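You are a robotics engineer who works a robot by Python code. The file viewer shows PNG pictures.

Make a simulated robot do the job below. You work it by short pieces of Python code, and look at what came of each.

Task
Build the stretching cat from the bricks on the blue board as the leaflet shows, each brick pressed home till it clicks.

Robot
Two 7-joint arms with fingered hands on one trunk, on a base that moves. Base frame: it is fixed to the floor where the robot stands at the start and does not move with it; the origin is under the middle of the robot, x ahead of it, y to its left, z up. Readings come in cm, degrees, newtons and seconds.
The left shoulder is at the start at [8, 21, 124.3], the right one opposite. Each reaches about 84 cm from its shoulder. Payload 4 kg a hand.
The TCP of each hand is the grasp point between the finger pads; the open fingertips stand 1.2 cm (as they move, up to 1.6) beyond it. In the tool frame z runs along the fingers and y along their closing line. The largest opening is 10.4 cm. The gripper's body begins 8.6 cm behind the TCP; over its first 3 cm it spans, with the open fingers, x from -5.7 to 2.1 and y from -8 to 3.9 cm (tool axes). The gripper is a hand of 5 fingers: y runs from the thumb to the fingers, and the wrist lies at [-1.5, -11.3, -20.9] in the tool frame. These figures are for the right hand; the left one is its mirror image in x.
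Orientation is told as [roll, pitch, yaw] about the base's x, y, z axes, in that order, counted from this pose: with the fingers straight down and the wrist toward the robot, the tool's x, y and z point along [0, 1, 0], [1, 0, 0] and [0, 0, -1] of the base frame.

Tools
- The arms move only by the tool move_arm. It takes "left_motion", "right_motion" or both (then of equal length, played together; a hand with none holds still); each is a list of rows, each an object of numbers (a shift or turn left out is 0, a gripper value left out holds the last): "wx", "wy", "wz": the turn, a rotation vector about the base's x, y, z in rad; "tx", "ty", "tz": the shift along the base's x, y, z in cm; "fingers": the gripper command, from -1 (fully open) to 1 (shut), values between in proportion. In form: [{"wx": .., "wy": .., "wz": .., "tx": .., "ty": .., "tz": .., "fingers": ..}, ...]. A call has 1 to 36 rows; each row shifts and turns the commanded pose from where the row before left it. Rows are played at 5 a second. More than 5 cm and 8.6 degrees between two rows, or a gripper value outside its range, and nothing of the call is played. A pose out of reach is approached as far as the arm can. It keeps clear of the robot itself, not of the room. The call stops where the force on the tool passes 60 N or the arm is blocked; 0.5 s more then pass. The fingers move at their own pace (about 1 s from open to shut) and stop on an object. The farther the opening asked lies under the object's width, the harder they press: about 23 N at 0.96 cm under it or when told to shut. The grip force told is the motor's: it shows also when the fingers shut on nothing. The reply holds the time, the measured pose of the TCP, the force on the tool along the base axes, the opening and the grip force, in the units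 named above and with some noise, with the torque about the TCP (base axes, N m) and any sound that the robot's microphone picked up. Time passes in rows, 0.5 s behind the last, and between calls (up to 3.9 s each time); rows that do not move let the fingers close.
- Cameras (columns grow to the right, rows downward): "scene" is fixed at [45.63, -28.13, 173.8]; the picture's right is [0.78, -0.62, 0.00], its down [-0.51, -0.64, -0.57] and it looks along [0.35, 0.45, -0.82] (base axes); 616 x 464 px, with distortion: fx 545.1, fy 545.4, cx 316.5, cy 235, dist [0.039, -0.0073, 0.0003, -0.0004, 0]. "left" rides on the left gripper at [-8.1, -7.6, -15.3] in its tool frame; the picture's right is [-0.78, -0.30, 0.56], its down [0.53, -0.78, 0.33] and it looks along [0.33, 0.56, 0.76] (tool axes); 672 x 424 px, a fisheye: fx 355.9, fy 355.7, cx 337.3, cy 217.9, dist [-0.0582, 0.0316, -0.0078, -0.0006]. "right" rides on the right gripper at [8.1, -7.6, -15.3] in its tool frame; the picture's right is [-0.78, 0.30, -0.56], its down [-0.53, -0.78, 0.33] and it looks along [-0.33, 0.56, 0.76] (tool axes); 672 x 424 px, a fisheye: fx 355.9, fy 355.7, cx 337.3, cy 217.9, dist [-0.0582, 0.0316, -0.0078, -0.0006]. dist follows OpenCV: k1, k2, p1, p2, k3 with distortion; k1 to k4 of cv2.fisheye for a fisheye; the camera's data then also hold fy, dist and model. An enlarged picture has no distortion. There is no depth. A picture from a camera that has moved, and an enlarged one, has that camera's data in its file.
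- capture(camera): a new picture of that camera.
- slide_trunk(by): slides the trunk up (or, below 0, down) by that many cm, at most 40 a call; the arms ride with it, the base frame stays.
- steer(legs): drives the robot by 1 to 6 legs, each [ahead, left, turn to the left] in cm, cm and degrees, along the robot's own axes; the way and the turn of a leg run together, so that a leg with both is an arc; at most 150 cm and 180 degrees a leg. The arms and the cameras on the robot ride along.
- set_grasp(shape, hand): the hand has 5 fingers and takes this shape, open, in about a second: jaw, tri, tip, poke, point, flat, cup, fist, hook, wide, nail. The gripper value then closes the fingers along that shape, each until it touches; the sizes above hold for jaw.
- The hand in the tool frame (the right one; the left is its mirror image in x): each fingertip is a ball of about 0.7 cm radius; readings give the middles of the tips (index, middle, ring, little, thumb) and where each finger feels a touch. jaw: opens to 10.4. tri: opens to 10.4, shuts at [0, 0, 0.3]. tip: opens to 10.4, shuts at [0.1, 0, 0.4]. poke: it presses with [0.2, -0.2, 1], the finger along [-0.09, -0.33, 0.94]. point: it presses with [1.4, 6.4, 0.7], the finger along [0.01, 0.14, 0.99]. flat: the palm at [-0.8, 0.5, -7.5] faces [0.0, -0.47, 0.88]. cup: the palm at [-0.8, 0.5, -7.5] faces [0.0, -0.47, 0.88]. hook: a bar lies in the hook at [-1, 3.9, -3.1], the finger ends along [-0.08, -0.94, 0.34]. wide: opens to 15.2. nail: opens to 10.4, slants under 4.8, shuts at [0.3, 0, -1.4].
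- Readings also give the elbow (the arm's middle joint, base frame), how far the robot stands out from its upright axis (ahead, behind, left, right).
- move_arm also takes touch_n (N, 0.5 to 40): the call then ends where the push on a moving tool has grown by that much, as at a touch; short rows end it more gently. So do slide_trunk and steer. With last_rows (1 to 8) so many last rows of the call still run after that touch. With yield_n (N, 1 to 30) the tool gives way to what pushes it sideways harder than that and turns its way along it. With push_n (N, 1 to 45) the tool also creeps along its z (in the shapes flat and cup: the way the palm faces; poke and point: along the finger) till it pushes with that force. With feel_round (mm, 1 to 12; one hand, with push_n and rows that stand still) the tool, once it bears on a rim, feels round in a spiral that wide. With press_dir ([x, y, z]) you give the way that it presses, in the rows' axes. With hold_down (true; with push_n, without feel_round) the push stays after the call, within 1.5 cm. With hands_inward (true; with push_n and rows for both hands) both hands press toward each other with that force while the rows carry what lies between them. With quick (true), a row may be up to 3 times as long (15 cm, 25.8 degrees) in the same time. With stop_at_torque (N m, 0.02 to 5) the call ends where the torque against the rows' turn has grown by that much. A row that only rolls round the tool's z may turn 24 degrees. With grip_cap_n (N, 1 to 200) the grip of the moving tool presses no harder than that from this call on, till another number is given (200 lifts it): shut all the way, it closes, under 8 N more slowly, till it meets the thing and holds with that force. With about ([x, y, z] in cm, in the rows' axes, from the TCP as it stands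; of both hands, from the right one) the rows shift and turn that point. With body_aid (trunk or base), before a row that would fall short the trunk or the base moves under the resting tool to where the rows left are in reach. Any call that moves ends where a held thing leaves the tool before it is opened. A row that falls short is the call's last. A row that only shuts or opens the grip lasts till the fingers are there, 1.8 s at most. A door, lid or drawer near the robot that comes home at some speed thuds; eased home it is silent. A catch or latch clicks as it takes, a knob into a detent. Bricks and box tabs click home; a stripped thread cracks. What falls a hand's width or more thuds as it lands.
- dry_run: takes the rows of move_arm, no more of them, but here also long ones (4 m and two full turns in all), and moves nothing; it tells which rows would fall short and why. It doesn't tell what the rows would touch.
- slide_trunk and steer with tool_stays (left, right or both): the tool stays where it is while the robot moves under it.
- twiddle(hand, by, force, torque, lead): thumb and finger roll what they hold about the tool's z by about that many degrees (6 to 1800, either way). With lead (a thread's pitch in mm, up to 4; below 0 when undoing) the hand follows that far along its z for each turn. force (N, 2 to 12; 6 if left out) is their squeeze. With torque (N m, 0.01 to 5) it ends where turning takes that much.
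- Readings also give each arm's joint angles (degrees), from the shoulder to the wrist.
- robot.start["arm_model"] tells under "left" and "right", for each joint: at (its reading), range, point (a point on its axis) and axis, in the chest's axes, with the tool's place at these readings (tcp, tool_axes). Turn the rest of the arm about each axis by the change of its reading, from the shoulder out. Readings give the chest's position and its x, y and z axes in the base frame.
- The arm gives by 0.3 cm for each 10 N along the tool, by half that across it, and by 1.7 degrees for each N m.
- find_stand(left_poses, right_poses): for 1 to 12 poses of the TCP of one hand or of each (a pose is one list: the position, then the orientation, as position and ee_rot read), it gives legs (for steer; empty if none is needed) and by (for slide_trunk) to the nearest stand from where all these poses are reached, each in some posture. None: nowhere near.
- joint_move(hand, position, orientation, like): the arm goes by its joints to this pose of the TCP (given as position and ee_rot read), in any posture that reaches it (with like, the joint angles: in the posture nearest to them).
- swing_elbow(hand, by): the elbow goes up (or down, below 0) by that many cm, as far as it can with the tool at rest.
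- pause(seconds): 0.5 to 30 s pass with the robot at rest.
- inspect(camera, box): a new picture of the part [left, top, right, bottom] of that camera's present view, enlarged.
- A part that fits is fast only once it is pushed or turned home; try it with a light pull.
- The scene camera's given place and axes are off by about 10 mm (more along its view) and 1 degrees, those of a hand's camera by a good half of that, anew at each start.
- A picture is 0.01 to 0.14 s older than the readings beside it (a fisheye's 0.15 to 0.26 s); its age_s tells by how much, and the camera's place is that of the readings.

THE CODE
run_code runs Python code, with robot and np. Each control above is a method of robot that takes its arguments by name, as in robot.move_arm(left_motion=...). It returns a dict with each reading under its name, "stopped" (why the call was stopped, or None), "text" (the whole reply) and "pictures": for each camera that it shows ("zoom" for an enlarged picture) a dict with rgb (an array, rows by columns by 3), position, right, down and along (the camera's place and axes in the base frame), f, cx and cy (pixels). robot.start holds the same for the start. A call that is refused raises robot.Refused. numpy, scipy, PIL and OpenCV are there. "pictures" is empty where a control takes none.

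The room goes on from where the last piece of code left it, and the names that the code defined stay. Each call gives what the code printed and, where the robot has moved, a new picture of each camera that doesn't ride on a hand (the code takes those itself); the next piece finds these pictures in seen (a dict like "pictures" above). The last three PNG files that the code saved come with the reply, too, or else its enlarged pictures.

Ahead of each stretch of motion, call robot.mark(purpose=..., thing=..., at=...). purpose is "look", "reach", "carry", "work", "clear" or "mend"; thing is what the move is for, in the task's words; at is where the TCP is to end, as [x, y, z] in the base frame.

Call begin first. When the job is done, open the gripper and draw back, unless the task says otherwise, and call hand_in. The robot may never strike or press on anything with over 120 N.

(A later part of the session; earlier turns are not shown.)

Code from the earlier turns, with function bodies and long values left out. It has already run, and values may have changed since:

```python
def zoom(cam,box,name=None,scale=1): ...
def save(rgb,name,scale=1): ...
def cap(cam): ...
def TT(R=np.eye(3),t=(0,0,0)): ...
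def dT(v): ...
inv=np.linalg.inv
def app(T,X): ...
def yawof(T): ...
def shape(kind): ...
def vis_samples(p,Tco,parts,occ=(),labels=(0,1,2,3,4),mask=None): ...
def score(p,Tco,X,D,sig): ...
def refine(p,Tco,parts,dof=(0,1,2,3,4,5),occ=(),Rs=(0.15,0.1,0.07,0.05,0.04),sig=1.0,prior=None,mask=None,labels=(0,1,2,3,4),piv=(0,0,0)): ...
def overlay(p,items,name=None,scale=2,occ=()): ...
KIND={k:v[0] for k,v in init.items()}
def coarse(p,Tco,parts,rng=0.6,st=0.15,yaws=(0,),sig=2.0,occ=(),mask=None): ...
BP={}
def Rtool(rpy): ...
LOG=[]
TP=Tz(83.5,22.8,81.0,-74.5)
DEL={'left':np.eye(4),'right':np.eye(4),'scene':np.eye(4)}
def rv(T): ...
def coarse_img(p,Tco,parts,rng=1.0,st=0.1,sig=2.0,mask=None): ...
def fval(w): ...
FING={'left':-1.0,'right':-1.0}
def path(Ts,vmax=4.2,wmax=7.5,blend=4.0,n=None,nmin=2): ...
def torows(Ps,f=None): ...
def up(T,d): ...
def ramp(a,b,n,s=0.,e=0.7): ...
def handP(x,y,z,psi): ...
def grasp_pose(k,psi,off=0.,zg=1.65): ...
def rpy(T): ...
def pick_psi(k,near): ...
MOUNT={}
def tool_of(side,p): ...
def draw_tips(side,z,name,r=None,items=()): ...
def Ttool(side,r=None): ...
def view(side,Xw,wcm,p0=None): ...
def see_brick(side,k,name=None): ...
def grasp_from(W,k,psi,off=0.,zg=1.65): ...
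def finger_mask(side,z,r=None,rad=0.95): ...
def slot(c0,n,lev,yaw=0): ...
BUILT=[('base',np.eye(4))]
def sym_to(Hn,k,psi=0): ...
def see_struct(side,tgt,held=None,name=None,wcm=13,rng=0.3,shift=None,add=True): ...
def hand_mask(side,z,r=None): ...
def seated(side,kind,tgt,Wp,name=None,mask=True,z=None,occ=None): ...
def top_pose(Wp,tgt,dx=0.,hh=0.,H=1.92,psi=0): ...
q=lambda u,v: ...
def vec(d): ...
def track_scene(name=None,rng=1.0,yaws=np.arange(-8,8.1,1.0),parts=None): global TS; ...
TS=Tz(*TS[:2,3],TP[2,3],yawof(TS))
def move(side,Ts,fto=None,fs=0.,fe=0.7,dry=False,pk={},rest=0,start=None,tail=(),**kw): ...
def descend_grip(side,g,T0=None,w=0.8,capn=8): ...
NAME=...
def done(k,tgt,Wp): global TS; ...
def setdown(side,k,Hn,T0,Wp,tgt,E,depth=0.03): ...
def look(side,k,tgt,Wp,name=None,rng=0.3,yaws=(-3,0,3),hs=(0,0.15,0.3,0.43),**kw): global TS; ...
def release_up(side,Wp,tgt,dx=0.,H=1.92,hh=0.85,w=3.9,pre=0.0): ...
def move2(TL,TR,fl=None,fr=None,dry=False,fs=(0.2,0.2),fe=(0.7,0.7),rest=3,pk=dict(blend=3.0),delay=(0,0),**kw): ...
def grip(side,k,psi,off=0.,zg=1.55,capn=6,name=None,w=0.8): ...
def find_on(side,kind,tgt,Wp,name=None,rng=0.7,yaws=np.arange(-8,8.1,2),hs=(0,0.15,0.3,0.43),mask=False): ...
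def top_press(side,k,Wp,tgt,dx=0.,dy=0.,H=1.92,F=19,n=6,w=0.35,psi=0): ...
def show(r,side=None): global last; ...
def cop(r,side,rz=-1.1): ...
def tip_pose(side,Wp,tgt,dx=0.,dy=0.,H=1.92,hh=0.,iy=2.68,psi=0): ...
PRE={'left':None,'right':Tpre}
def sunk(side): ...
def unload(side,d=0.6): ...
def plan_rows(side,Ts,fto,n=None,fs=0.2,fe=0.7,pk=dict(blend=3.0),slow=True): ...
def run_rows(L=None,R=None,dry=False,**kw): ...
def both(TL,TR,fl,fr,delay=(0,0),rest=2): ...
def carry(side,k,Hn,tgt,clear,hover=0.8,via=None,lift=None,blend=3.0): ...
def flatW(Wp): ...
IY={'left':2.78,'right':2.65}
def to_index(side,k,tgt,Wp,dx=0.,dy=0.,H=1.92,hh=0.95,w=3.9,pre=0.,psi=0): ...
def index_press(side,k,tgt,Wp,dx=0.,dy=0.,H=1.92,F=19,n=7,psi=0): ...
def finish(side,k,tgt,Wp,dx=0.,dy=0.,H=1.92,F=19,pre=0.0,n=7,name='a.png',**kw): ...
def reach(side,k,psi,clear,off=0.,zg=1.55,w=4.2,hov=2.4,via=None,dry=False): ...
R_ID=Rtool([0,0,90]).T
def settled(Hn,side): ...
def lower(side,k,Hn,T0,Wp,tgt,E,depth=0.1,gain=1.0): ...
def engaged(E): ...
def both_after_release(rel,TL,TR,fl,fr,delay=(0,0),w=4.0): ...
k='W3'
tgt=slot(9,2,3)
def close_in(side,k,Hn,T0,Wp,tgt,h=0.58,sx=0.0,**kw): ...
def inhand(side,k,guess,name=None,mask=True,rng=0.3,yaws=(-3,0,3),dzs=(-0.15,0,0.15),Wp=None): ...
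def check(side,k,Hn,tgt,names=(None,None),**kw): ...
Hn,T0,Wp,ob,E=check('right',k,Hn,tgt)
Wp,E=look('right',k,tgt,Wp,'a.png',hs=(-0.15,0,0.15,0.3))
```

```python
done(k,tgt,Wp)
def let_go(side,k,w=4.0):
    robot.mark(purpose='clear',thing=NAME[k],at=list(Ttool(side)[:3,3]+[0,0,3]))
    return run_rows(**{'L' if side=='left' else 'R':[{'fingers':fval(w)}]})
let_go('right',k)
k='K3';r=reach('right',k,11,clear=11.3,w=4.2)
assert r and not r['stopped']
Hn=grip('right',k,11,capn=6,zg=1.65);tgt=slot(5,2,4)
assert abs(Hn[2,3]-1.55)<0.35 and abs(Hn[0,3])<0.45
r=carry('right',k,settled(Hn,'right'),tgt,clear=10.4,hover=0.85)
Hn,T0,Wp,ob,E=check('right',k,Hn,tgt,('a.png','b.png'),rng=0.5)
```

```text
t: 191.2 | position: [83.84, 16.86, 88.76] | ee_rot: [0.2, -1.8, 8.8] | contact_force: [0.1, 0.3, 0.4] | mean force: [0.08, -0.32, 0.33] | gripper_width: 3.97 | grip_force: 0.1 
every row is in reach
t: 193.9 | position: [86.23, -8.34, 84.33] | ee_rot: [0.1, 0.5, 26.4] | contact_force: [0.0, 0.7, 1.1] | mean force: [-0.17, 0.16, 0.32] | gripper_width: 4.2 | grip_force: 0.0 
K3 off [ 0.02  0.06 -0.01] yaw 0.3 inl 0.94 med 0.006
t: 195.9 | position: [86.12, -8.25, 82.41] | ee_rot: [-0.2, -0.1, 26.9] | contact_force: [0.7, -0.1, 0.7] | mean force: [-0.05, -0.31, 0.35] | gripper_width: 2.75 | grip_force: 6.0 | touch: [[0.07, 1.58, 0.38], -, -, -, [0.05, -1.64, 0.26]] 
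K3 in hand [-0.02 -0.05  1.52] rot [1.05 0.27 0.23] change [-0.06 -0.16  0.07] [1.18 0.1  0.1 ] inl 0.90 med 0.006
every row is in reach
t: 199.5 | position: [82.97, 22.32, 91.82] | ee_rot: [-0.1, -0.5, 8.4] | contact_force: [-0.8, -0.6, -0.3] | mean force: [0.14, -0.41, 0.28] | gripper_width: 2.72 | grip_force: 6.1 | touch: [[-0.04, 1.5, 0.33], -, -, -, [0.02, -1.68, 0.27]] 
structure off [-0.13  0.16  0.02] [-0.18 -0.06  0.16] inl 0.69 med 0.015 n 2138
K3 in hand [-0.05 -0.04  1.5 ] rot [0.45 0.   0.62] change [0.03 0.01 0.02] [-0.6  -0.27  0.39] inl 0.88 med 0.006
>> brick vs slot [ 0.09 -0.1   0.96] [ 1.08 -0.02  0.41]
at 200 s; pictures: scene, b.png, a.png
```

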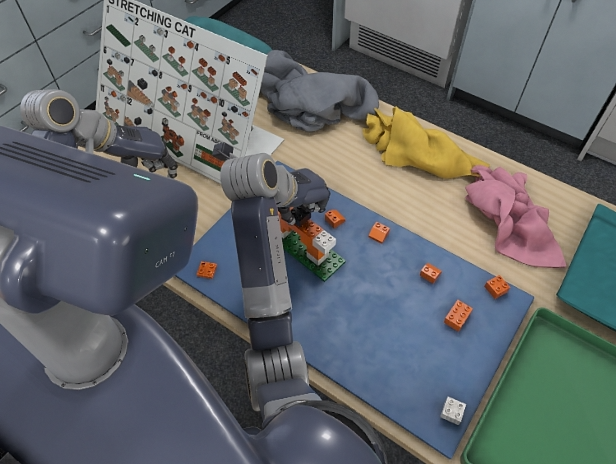

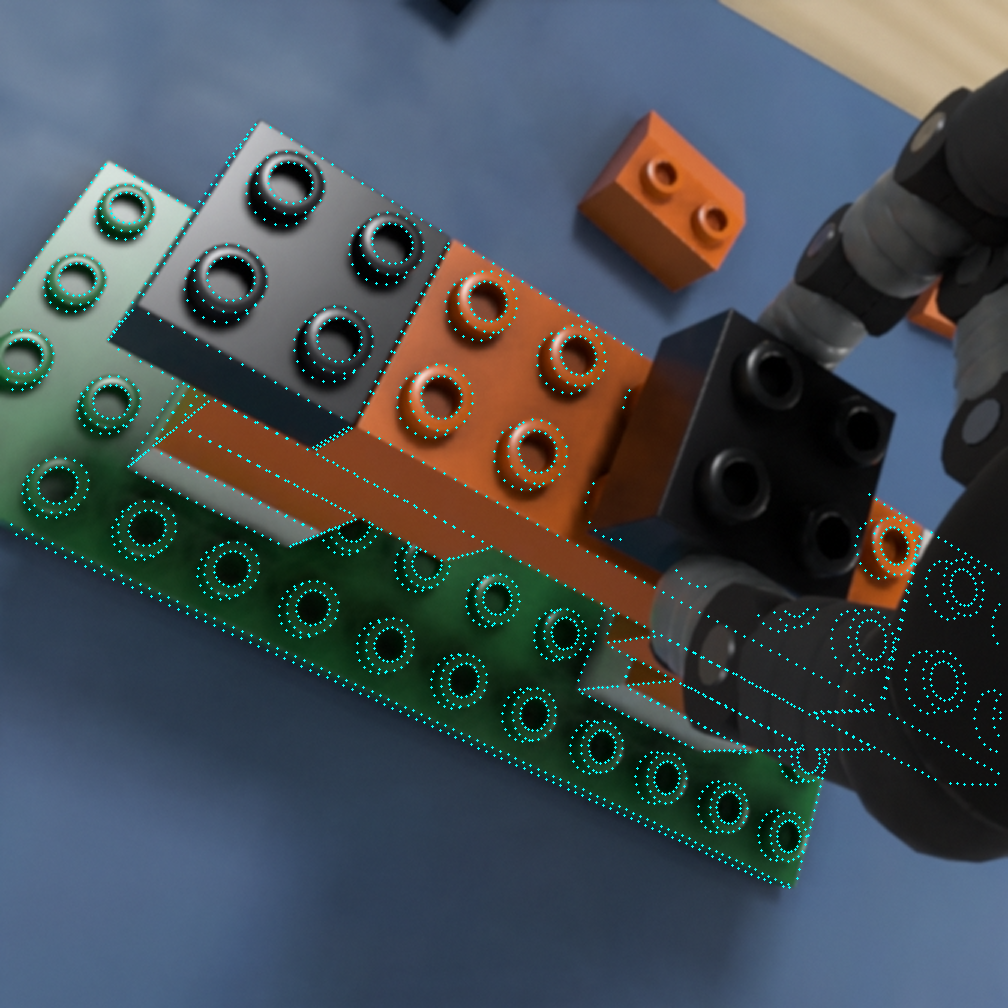

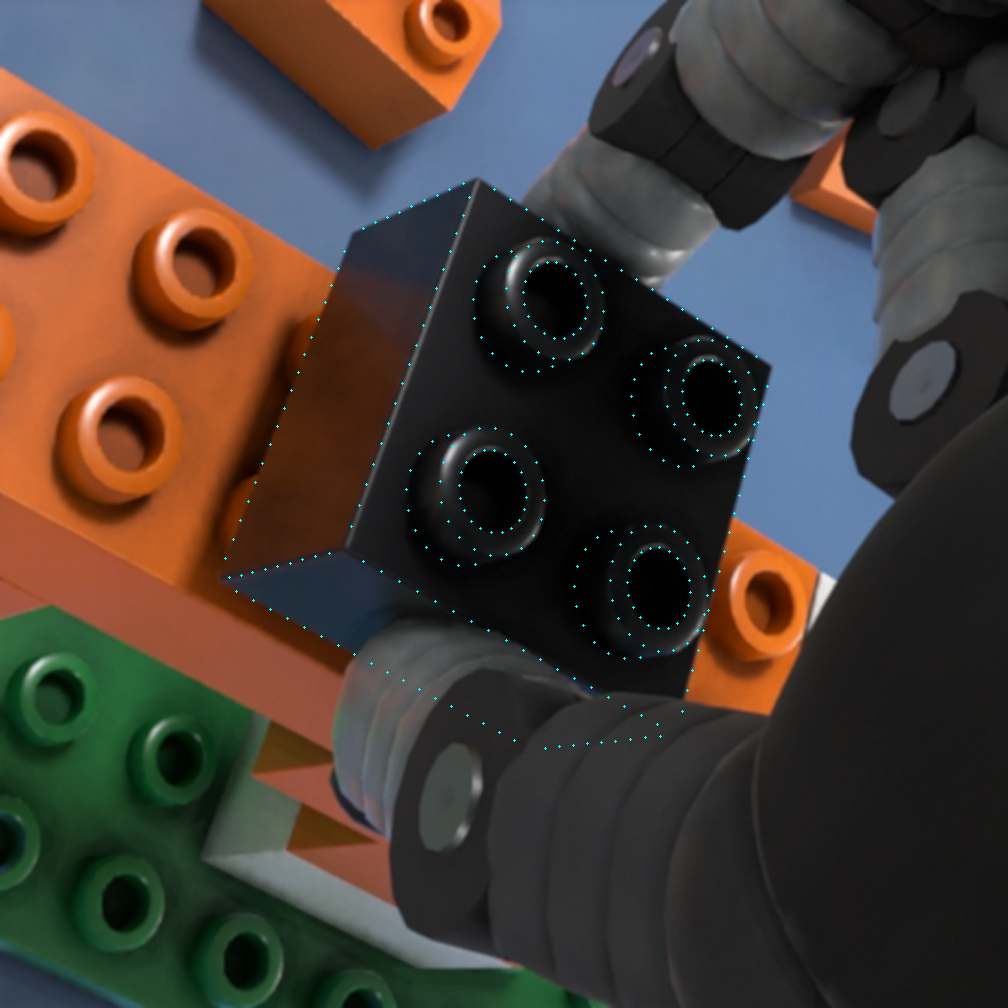

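```python
r=lower('right',k,Hn,T0,Wp,tgt,E)
Wp,E=look('right',k,tgt,Wp,'a.png')
if engaged(E): Wp,E,ok=finish('right',k,tgt,Wp,pre=0.08)
```

```text
t: 200.6 | position: [82.98, 22.33, 91.01] | ee_rot: [-0.4, -0.8, 7.9] | contact_force: [-0.2, 0.3, 3.8] | gripper_width: 2.8 | grip_force: 5.9 | touch: [[-0.01, 1.53, 0.4], -, -, -, [0.01, -1.55, 0.28]] 
structure off [-0.15  0.21 -0.06] [-0.06  0.01  0.29] inl 0.73 med 0.014 n 2101
>> brick on slot [0.03 0.12 0.37] [-0.47  0.01 -2.5 ] inl 0.86 med 0.006 [3.11 3.11 3.11 3.11]
   brick in tool [0.01 0.02 1.46]
at 201 s; pictures: scene, a.png
```

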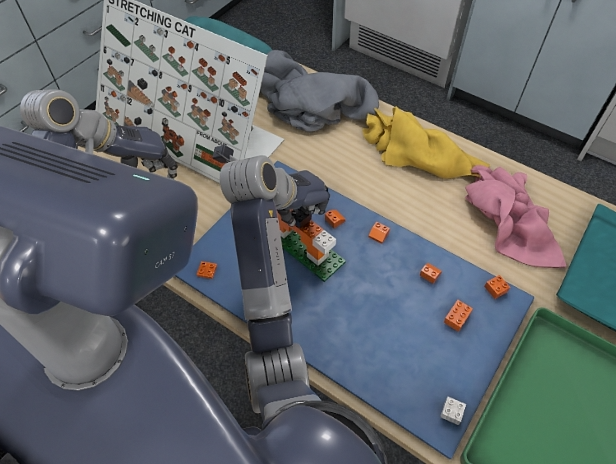

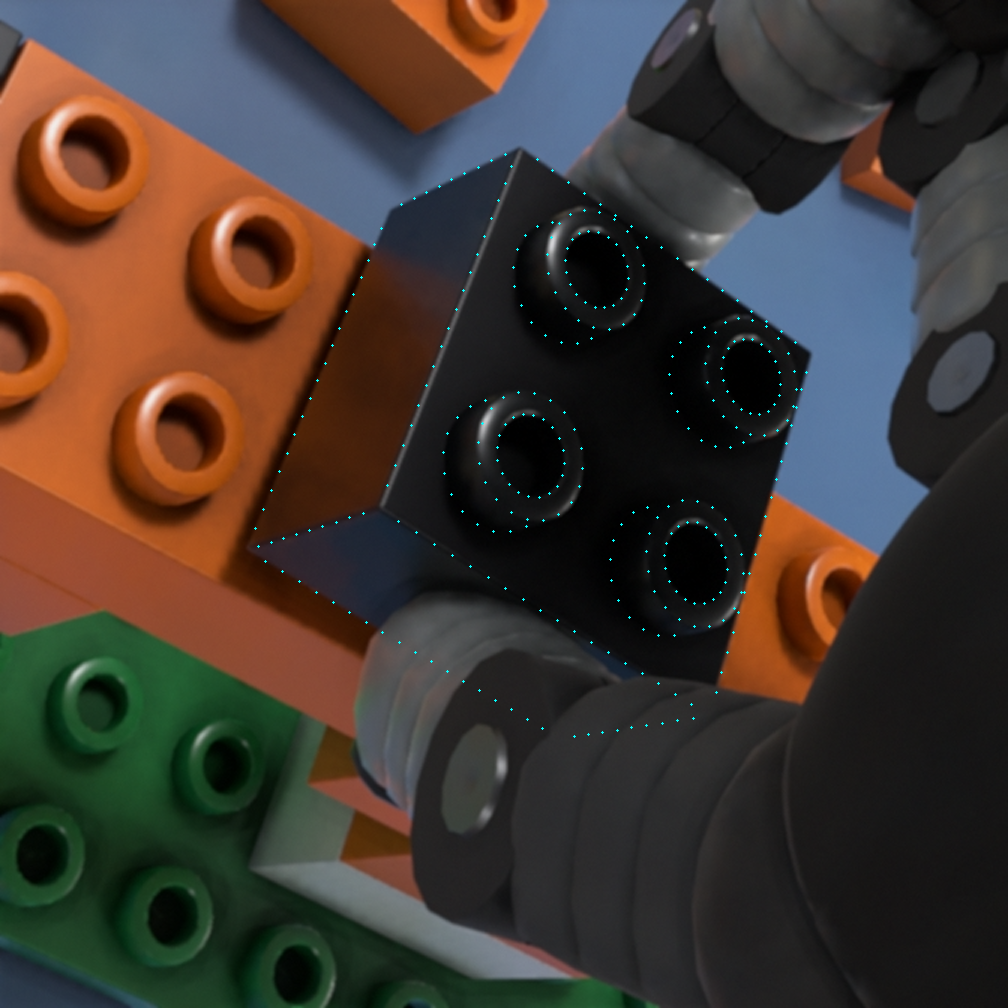

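```python
robot.mark(purpose='mend',thing=NAME[k],at=list((Wp@tgt@inv(Hn))[:3,3]))
d=Wp[:3,:3]@np.array([0,-0.08,0]);d[2]=0.45
r=show(robot.move_arm(right_motion=[vec(d),{},{}]),'right')
Hn,T0,Wp,ob,E=check('right',k,Hn,tgt,('a.png','b.png'))
```

```text
t: 201.3 | position: [82.99, 22.33, 91.12] | ee_rot: [-0.5, -0.6, 7.9] | contact_force: [0.8, 0.2, -1.4] | mean force: [0.13, 0.05, -0.79] | gripper_width: 2.79 | grip_force: 6.0 | touch: [[-0.01, 1.46, 0.41], -, -, -, [-0.04, -1.53, 0.31]] 
structure off [-0.03  0.16  0.03] [-0.15 -0.04 -0.27] inl 0.72 med 0.015 n 2092
K3 in hand [-0.06 -0.03  1.45] rot [-1.49  0.87  0.32] change [0.01 0.01 0.05] [-1.94  0.88 -0.3 ] inl 0.86 med 0.006
>> brick vs slot [ 0.02 -0.    0.32] [-0.62  0.4   0.03]
at 201 s; pictures: scene, b.png, a.png
```

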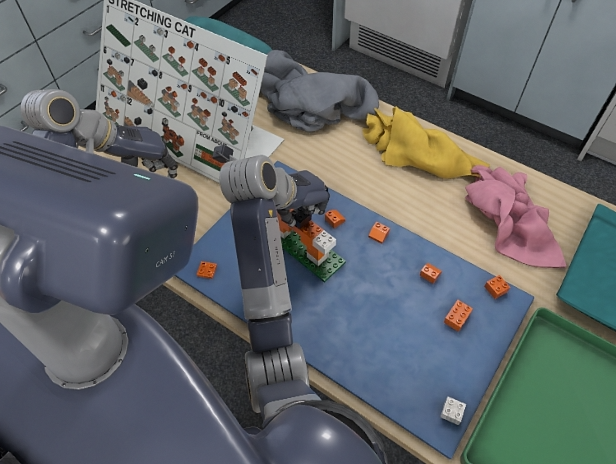

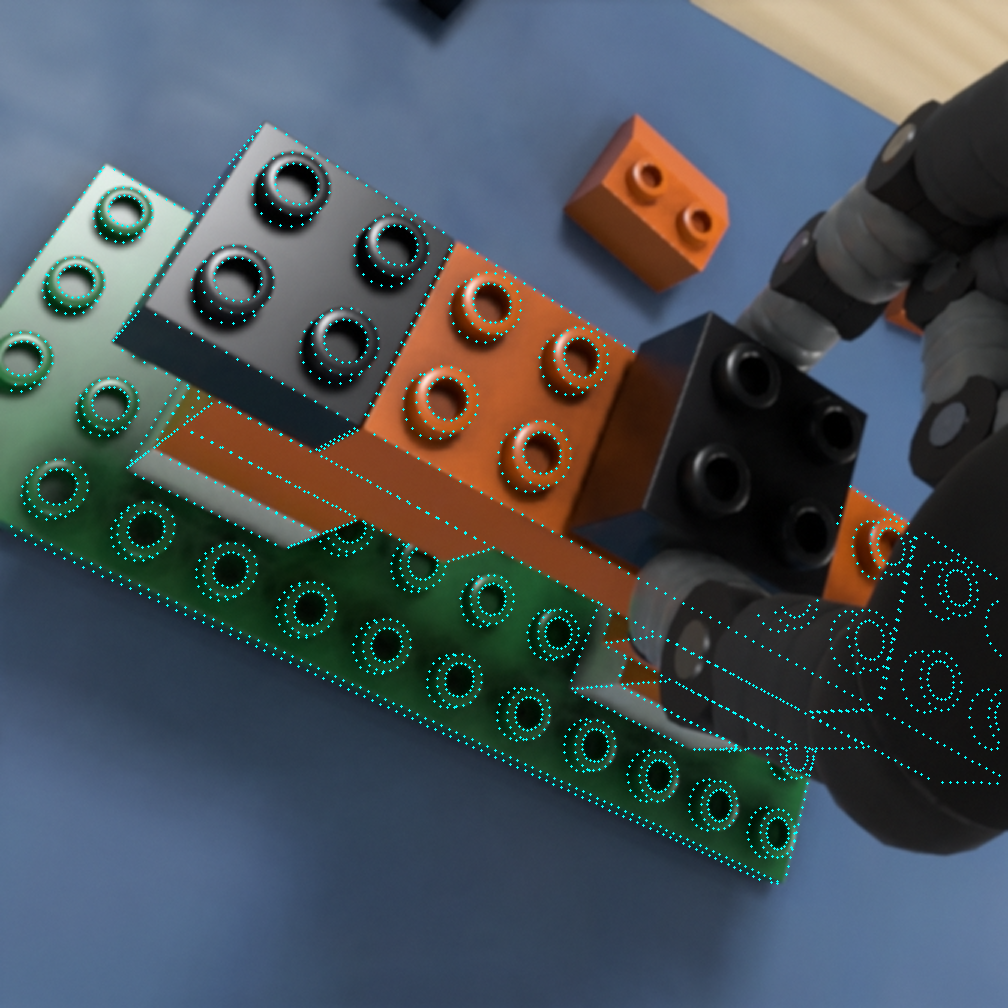

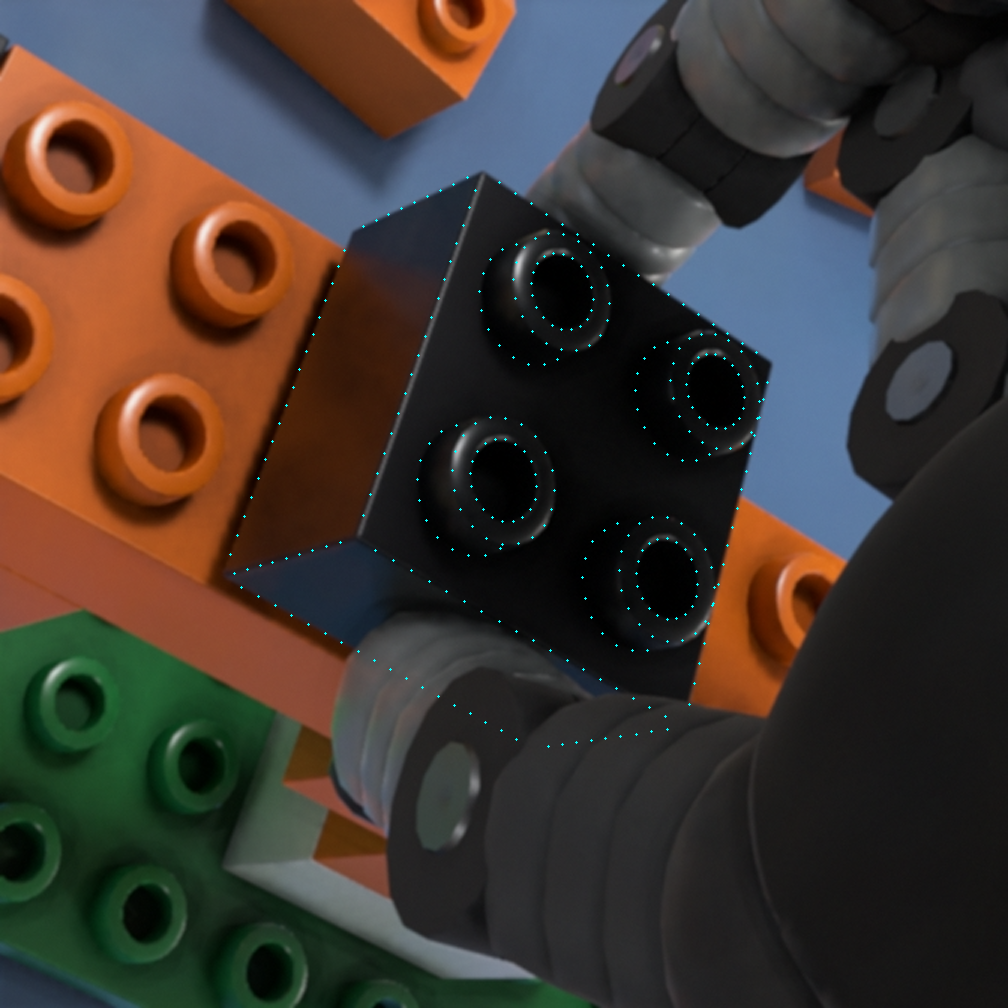

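```python
print(k, vec(tgt) if 'vec' in globals() else tgt)
Wp,E,ok=finish('right',k,tgt,Wp,pre=0.3)
print(ok)
```

```text
Traceback (most recent call last):
  File "code96", line 1, in <module>
    print(k, vec(tgt) if 'vec' in globals() else tgt)
             ~~~^^^^^
  File "code32", line 1, in vec
    def vec(d): return dict(tx=float(d[0]),ty=float(d[1]),tz=float(d[2]))
                               ~~~~~^^^^^^
TypeError: only length-1 arrays can be converted to Python scalars
at 201 s; pictures: none, as the robot has not moved
```

```python
print(k, np.round(tgt[:3,3],2))
Wp,E,ok=finish('right',k,tgt,Wp,pre=0.3)
print(ok)
```

```text
K3 [0.   0.   8.32]
t: 204.1 | position: [80.23, 21.82, 93.71] | ee_rot: [0.3, -0.1, 7.9] | contact_force: [-0.2, 0.2, -0.3] | gripper_width: 3.85 | grip_force: 0.1 
structure off [0.01 0.23 0.03] [-0.11 -0.06 -0.33] inl 0.71 med 0.013 n 2366
>> brick on slot [0.03 0.03 0.28] [-0.56  0.7  -0.1 ] inl 0.88 med 0.004 [3.21 3.21 3.21 3.21]
   brick in tool [0.03 2.62 4.28]
index off [0.08 0.14 1.09]
t: 205.9 | position: [80.23, 21.84, 92.26] | ee_rot: [0.7, -1.4, 8.2] | contact_force: [0.7, -1.7, 16.4] | mean force: [0.41, -0.39, 10.46] | gripper_width: 4.07 | grip_force: 0.0 | touch: [[0.33, 2.82, 1.07], -, -, -, -] | heard: click 
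cop (array([-0.56,  2.81]), array([ 1.78,  0.44, 16.4 ]))
structure off [0.09 0.12 0.11] [-0.09 -0.02 -0.28] inl 0.69 med 0.013 n 2299
>> brick on slot [ 0.04  0.06 -0.09] [ 0.32 -0.32  0.03] inl 0.89 med 0.004 [3.42 3.42 3.42 3.42]
   brick in tool [-0.05  2.65  3.06]
OK
True
at 206 s; pictures: scene, a.png
```

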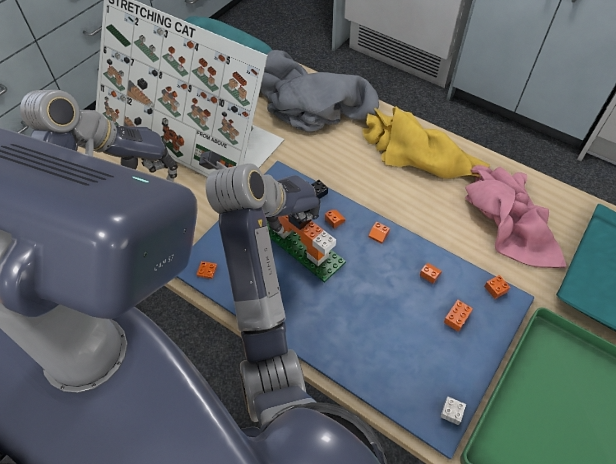

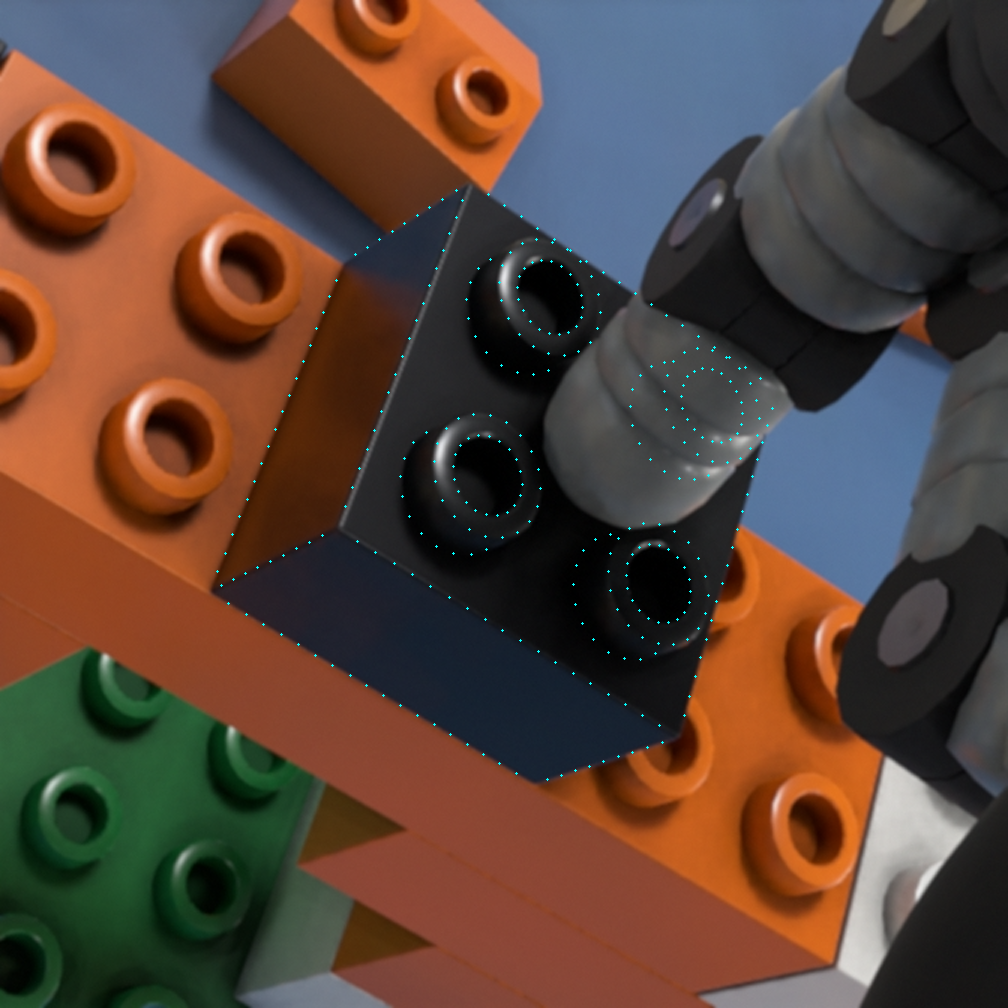

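```python
import inspect as _i
import os,glob
print(sorted(glob.glob('*.png')))
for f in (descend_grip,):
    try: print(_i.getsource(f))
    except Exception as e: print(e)
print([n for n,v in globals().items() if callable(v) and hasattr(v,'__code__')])
z1=zoom('scene',[95,45,185,113]);save(z1['rgb'],'a.png')
z2=zoom('scene',[165,50,265,125]);save(z2['rgb'],'b.png')
z3=zoom('scene',[90,85,260,185]);save(z3['rgb'],'c.png')
```

```text
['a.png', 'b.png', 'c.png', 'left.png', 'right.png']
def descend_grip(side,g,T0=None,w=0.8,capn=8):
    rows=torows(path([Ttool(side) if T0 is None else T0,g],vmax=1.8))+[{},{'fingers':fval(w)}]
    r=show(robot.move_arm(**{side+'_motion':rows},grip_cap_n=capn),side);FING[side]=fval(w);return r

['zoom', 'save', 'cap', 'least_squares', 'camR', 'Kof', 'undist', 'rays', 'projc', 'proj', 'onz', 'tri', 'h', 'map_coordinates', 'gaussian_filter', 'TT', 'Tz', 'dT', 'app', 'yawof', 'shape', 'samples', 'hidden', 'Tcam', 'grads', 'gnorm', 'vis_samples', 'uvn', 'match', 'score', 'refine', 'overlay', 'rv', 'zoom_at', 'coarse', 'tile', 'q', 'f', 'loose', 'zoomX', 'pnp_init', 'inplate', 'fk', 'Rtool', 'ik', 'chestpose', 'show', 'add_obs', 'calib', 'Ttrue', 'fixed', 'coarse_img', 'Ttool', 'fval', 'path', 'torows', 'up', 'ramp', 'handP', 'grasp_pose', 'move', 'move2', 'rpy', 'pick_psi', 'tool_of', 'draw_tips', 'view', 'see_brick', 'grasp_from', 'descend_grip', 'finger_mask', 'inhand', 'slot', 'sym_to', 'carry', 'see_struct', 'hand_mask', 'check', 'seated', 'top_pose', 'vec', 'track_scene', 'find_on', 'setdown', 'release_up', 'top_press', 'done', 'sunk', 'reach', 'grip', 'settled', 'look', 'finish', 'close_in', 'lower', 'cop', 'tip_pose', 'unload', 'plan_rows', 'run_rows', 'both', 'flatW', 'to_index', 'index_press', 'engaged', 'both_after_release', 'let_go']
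at 206 s; pictures: a.png, b.png, c.png
```

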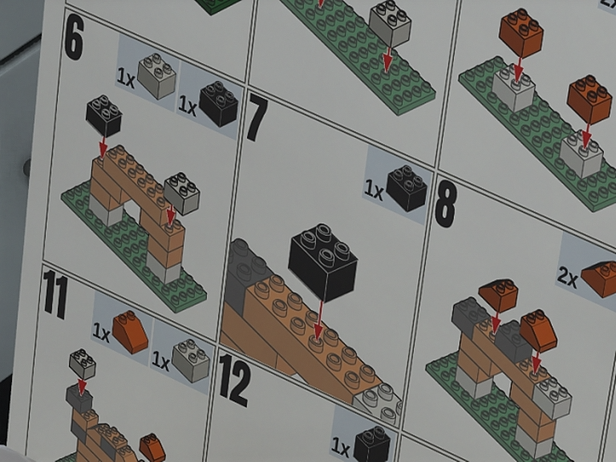

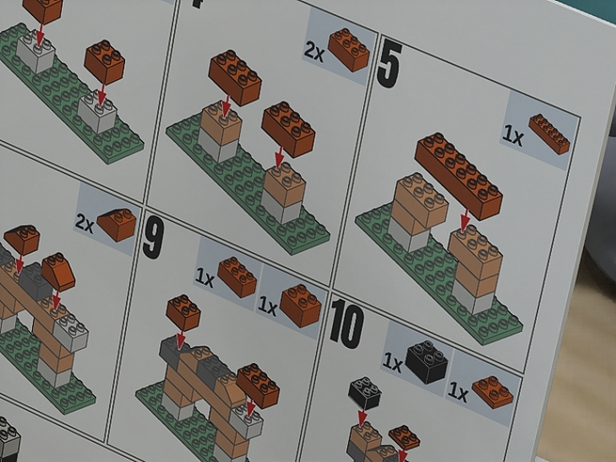

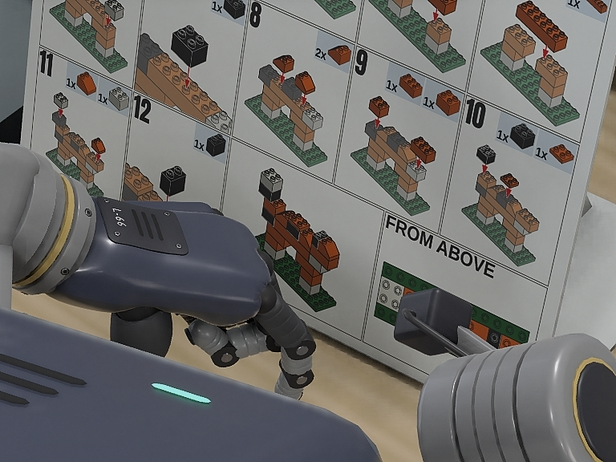

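```python
for r in LOG[-6:]:
    print(r.get('right_gripper_width'), np.array(r['right_fingertips']).round(1).tolist())
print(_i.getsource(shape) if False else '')
print(last['right_contact_force'], PRE, FING, IY)
for kk in ('S1','S2','S3'): print(kk, BP[kk][:3,3], yawof(BP[kk]))
reach('right','S1',73.7,clear=14,off=-0.25,dry=True)
print(inv(TP)@Ttool('right'))
print(inv(TP)@TS)
```

```text
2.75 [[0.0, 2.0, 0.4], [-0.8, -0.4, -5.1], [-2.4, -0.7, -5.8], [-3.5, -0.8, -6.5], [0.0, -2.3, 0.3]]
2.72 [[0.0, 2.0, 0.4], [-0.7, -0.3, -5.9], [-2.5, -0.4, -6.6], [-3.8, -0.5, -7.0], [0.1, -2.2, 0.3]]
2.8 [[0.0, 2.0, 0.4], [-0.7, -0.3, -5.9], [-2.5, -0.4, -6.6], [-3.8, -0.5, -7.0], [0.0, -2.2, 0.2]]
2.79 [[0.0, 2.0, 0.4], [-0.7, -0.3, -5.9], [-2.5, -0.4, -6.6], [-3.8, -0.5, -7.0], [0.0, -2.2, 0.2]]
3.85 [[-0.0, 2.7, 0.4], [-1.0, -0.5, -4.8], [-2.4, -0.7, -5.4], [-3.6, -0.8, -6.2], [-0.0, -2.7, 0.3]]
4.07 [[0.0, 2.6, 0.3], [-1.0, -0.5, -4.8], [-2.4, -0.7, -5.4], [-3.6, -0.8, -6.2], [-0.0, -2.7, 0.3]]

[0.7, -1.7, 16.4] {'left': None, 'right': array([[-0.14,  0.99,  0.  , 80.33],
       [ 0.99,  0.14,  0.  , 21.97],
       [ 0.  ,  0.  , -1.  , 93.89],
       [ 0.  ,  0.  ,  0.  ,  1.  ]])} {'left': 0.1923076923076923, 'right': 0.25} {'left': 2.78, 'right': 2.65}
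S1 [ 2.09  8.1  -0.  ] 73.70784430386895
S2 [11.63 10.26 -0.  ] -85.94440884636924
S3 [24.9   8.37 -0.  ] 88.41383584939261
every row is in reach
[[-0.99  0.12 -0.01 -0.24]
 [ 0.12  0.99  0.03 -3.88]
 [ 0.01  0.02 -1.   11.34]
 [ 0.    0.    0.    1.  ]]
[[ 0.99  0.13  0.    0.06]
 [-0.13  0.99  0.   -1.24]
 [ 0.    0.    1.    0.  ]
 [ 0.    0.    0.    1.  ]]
at 206 s; pictures: scene
```

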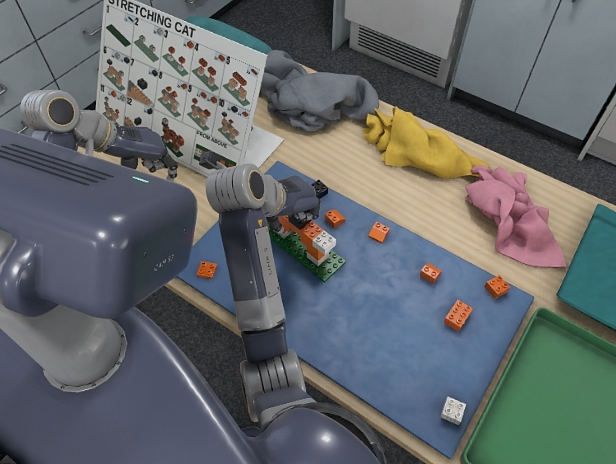

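```python
k='S1'
r=reach('right',k,73.7,clear=13.8,off=-0.25)
W,T0=see_brick('right',k,'a.png')
```

```text
every row is in reach
t: 210.0 | position: [91.95, 22.71, 84.66] | ee_rot: [0.1, 0.3, 89.3] | contact_force: [0.3, 0.2, -0.3] | mean force: [0.24, -0.05, 0.06] | gripper_width: 4.16 | grip_force: 0.0 
S1 off [-0.17  0.04  0.01] yaw -0.0 inl 0.85 med 0.007
at 210 s; pictures: scene, a.png
```

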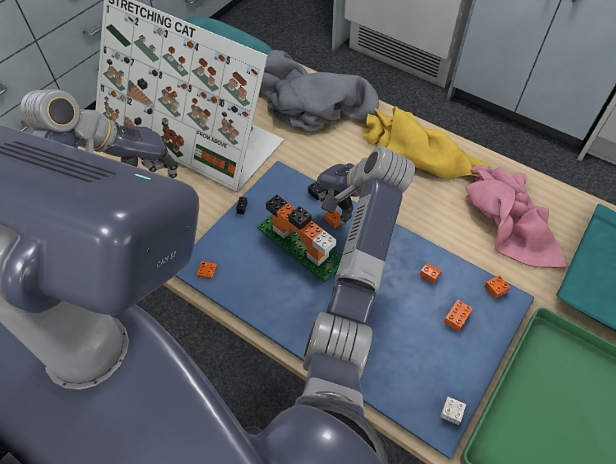

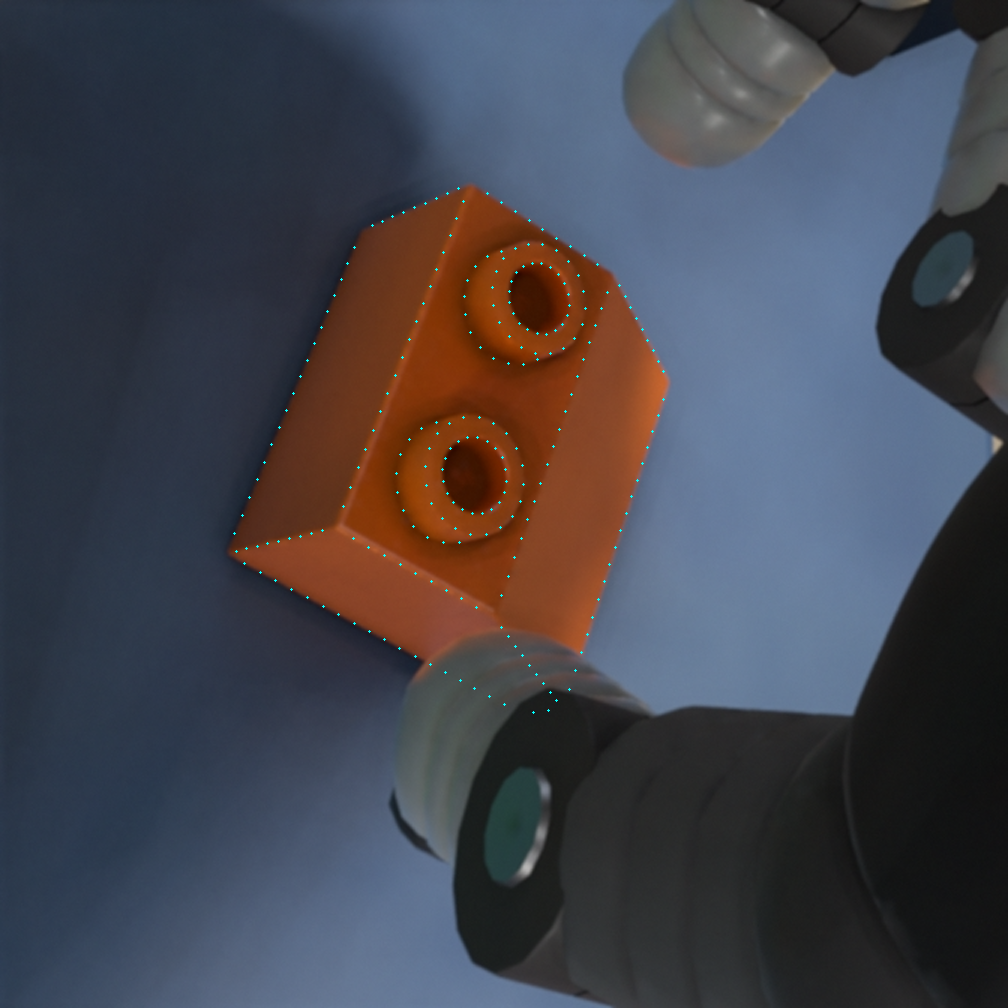

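```python
Hn=grip('right',k,73.7,off=-0.2,zg=1.6,capn=6,name='a.png')
print(rv(inv(TT(R_ID))@Hn))
```

```text
S1 off [-0.17  0.04  0.01] yaw -0.0 inl 0.84 med 0.006
t: 212.1 | position: [92.4, 22.73, 82.49] | ee_rot: [-0.2, -0.1, 89.2] | contact_force: [0.1, -0.2, 0.0] | mean force: [-0.15, 0.22, -0.06] | gripper_width: 2.59 | grip_force: 6.0 | touch: [[0.04, 1.43, 0.34], -, -, -, [-0.01, -1.7, 0.27]] 
S1 in hand [-0.02 -0.09  1.45] rot [ 1.09 -0.17 -0.63] change [ 0.09 -0.09  0.06] [ 1.14 -0.33 -0.33] inl 0.90 med 0.004
[ 1.09 -0.17 -0.63]
at 212 s; pictures: scene, a.png
```

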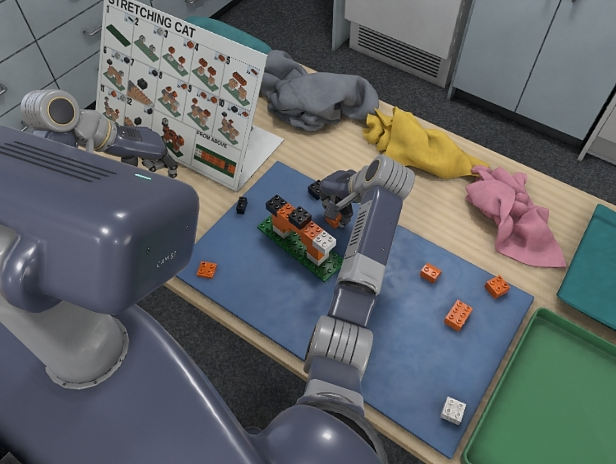

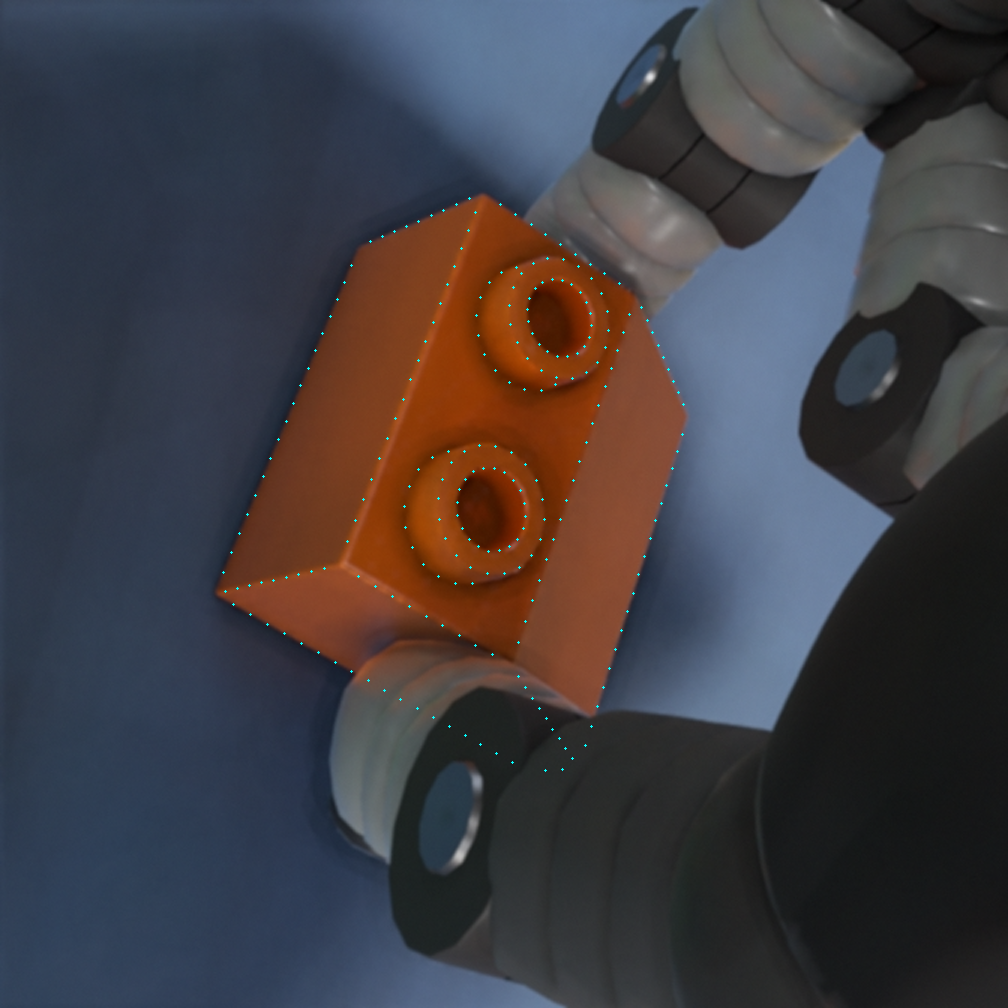

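```python
tgt=slot(7,2,4,0)
Hs=settled(Hn,'right')
carry('right',k,Hs,TT(t=(0.55,0,0))@tgt,11.4,hover=0.85)
Hn,T0,Wp,ob,E=check('right',k,Hs,tgt,('a.png','b.png'),rng=0.5)
```

```text
every row is in reach
t: 216.2 | position: [83.47, 18.34, 91.76] | ee_rot: [0.4, -0.5, 8.5] | contact_force: [-0.1, -0.3, 0.6] | mean force: [-0.11, -0.01, -0.2] | gripper_width: 2.6 | grip_force: 5.9 | touch: [[0.04, 1.52, 0.38], -, -, -, [-0.02, -1.71, 0.29]] 
structure off [-0.13  0.08  0.13] [-0.06 -0.09 -0.01] inl 0.62 med 0.015 n 2300
S1 in hand [-0.06 -0.04  1.52] rot [ 0.54 -0.25  0.03] change [ 0.04  0.08 -0.07] [ 1.05 -0.08  0.66] inl 0.95 med 0.003
>> brick vs slot [ 0.81 -0.05  0.88] [1.18 0.16 0.54]
at 216 s; pictures: scene, b.png, a.png
```

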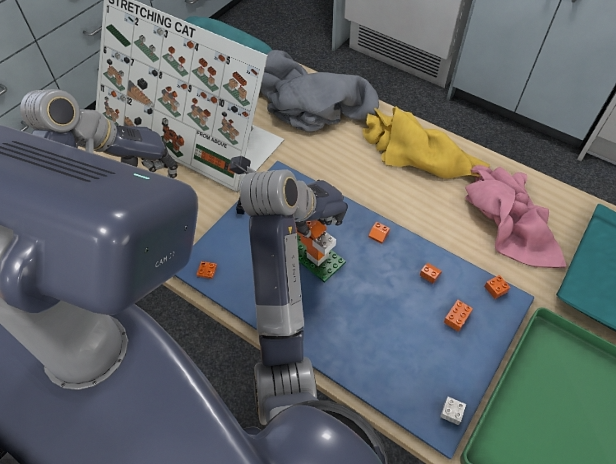

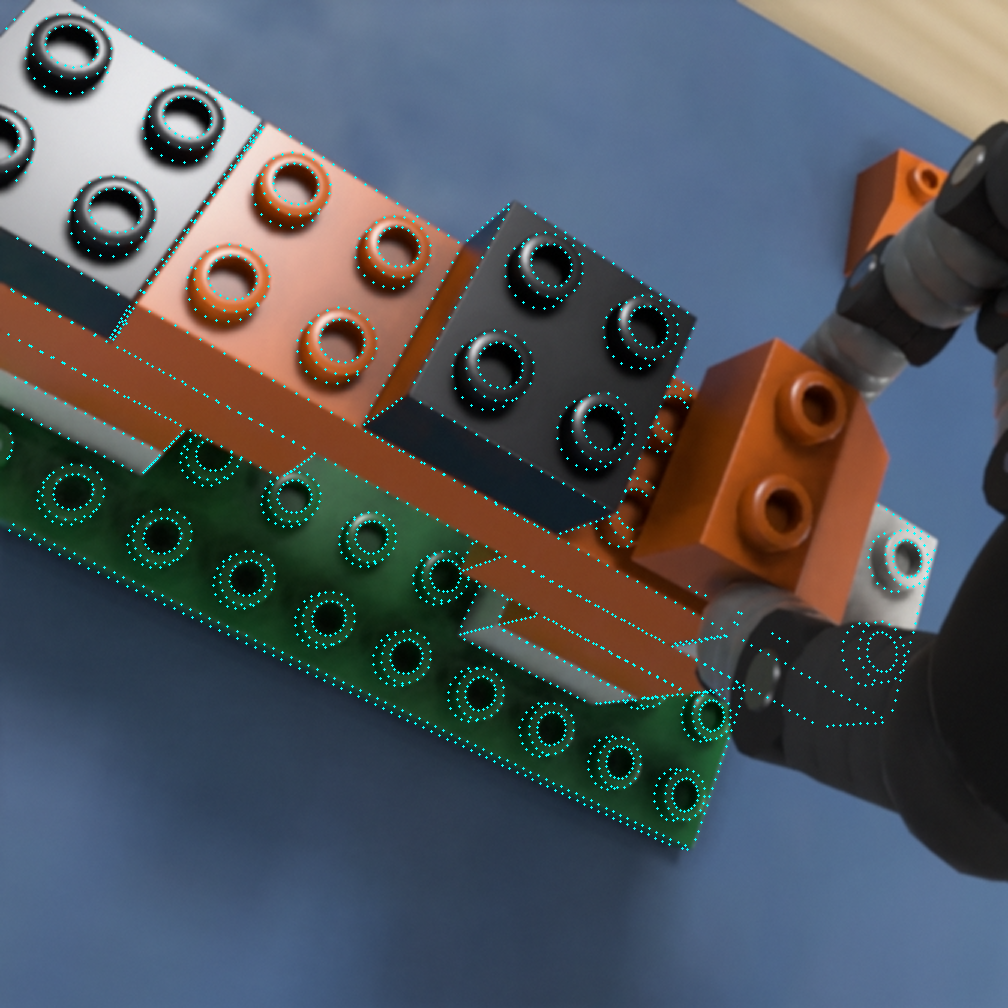

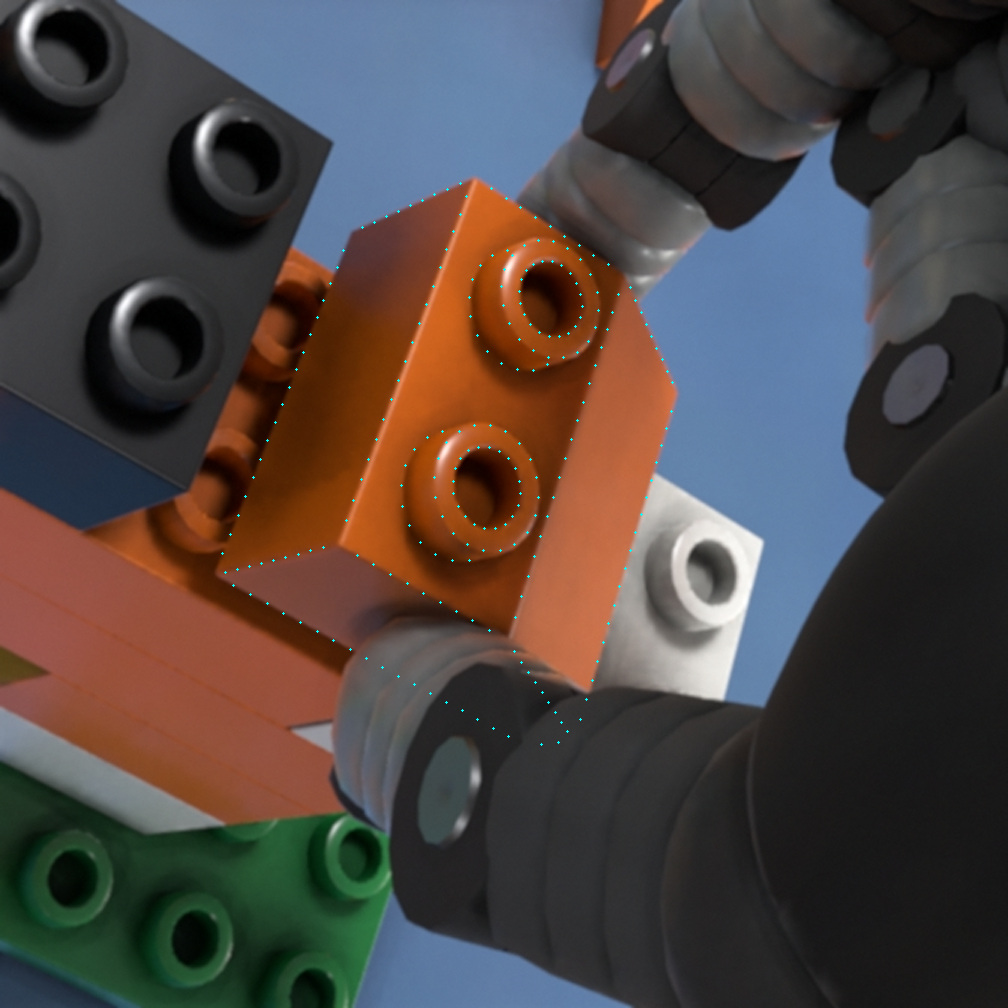

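```python
Hn,T0,Wp,ob,E=close_in('right',k,Hn,T0,Wp,tgt,h=0.6,sx=0.04,names=('a.png',None))
```

```text
t: 216.9 | position: [83.56, 19.24, 91.35] | ee_rot: [0.1, 0.9, 8.1] | contact_force: [0.4, -0.5, -0.2] | gripper_width: 2.6 | grip_force: 6.5 | touch: [[0.04, 1.49, 0.38], -, -, -, [-0.01, -1.69, 0.31]] 
structure off [-0.19  0.15  0.14] [-0.43 -0.11 -0.16] inl 0.62 med 0.015 n 2180
S1 in hand [-0.08 -0.04  1.53] rot [ 0.51 -0.43  0.02] change [ 0.02  0.01 -0.01] [-0.04 -0.18 -0.  ] inl 0.92 med 0.004
>> brick vs slot [0.17 0.01 0.59] [ 0.14 -0.2   0.07]
at 217 s; pictures: scene, a.png
```

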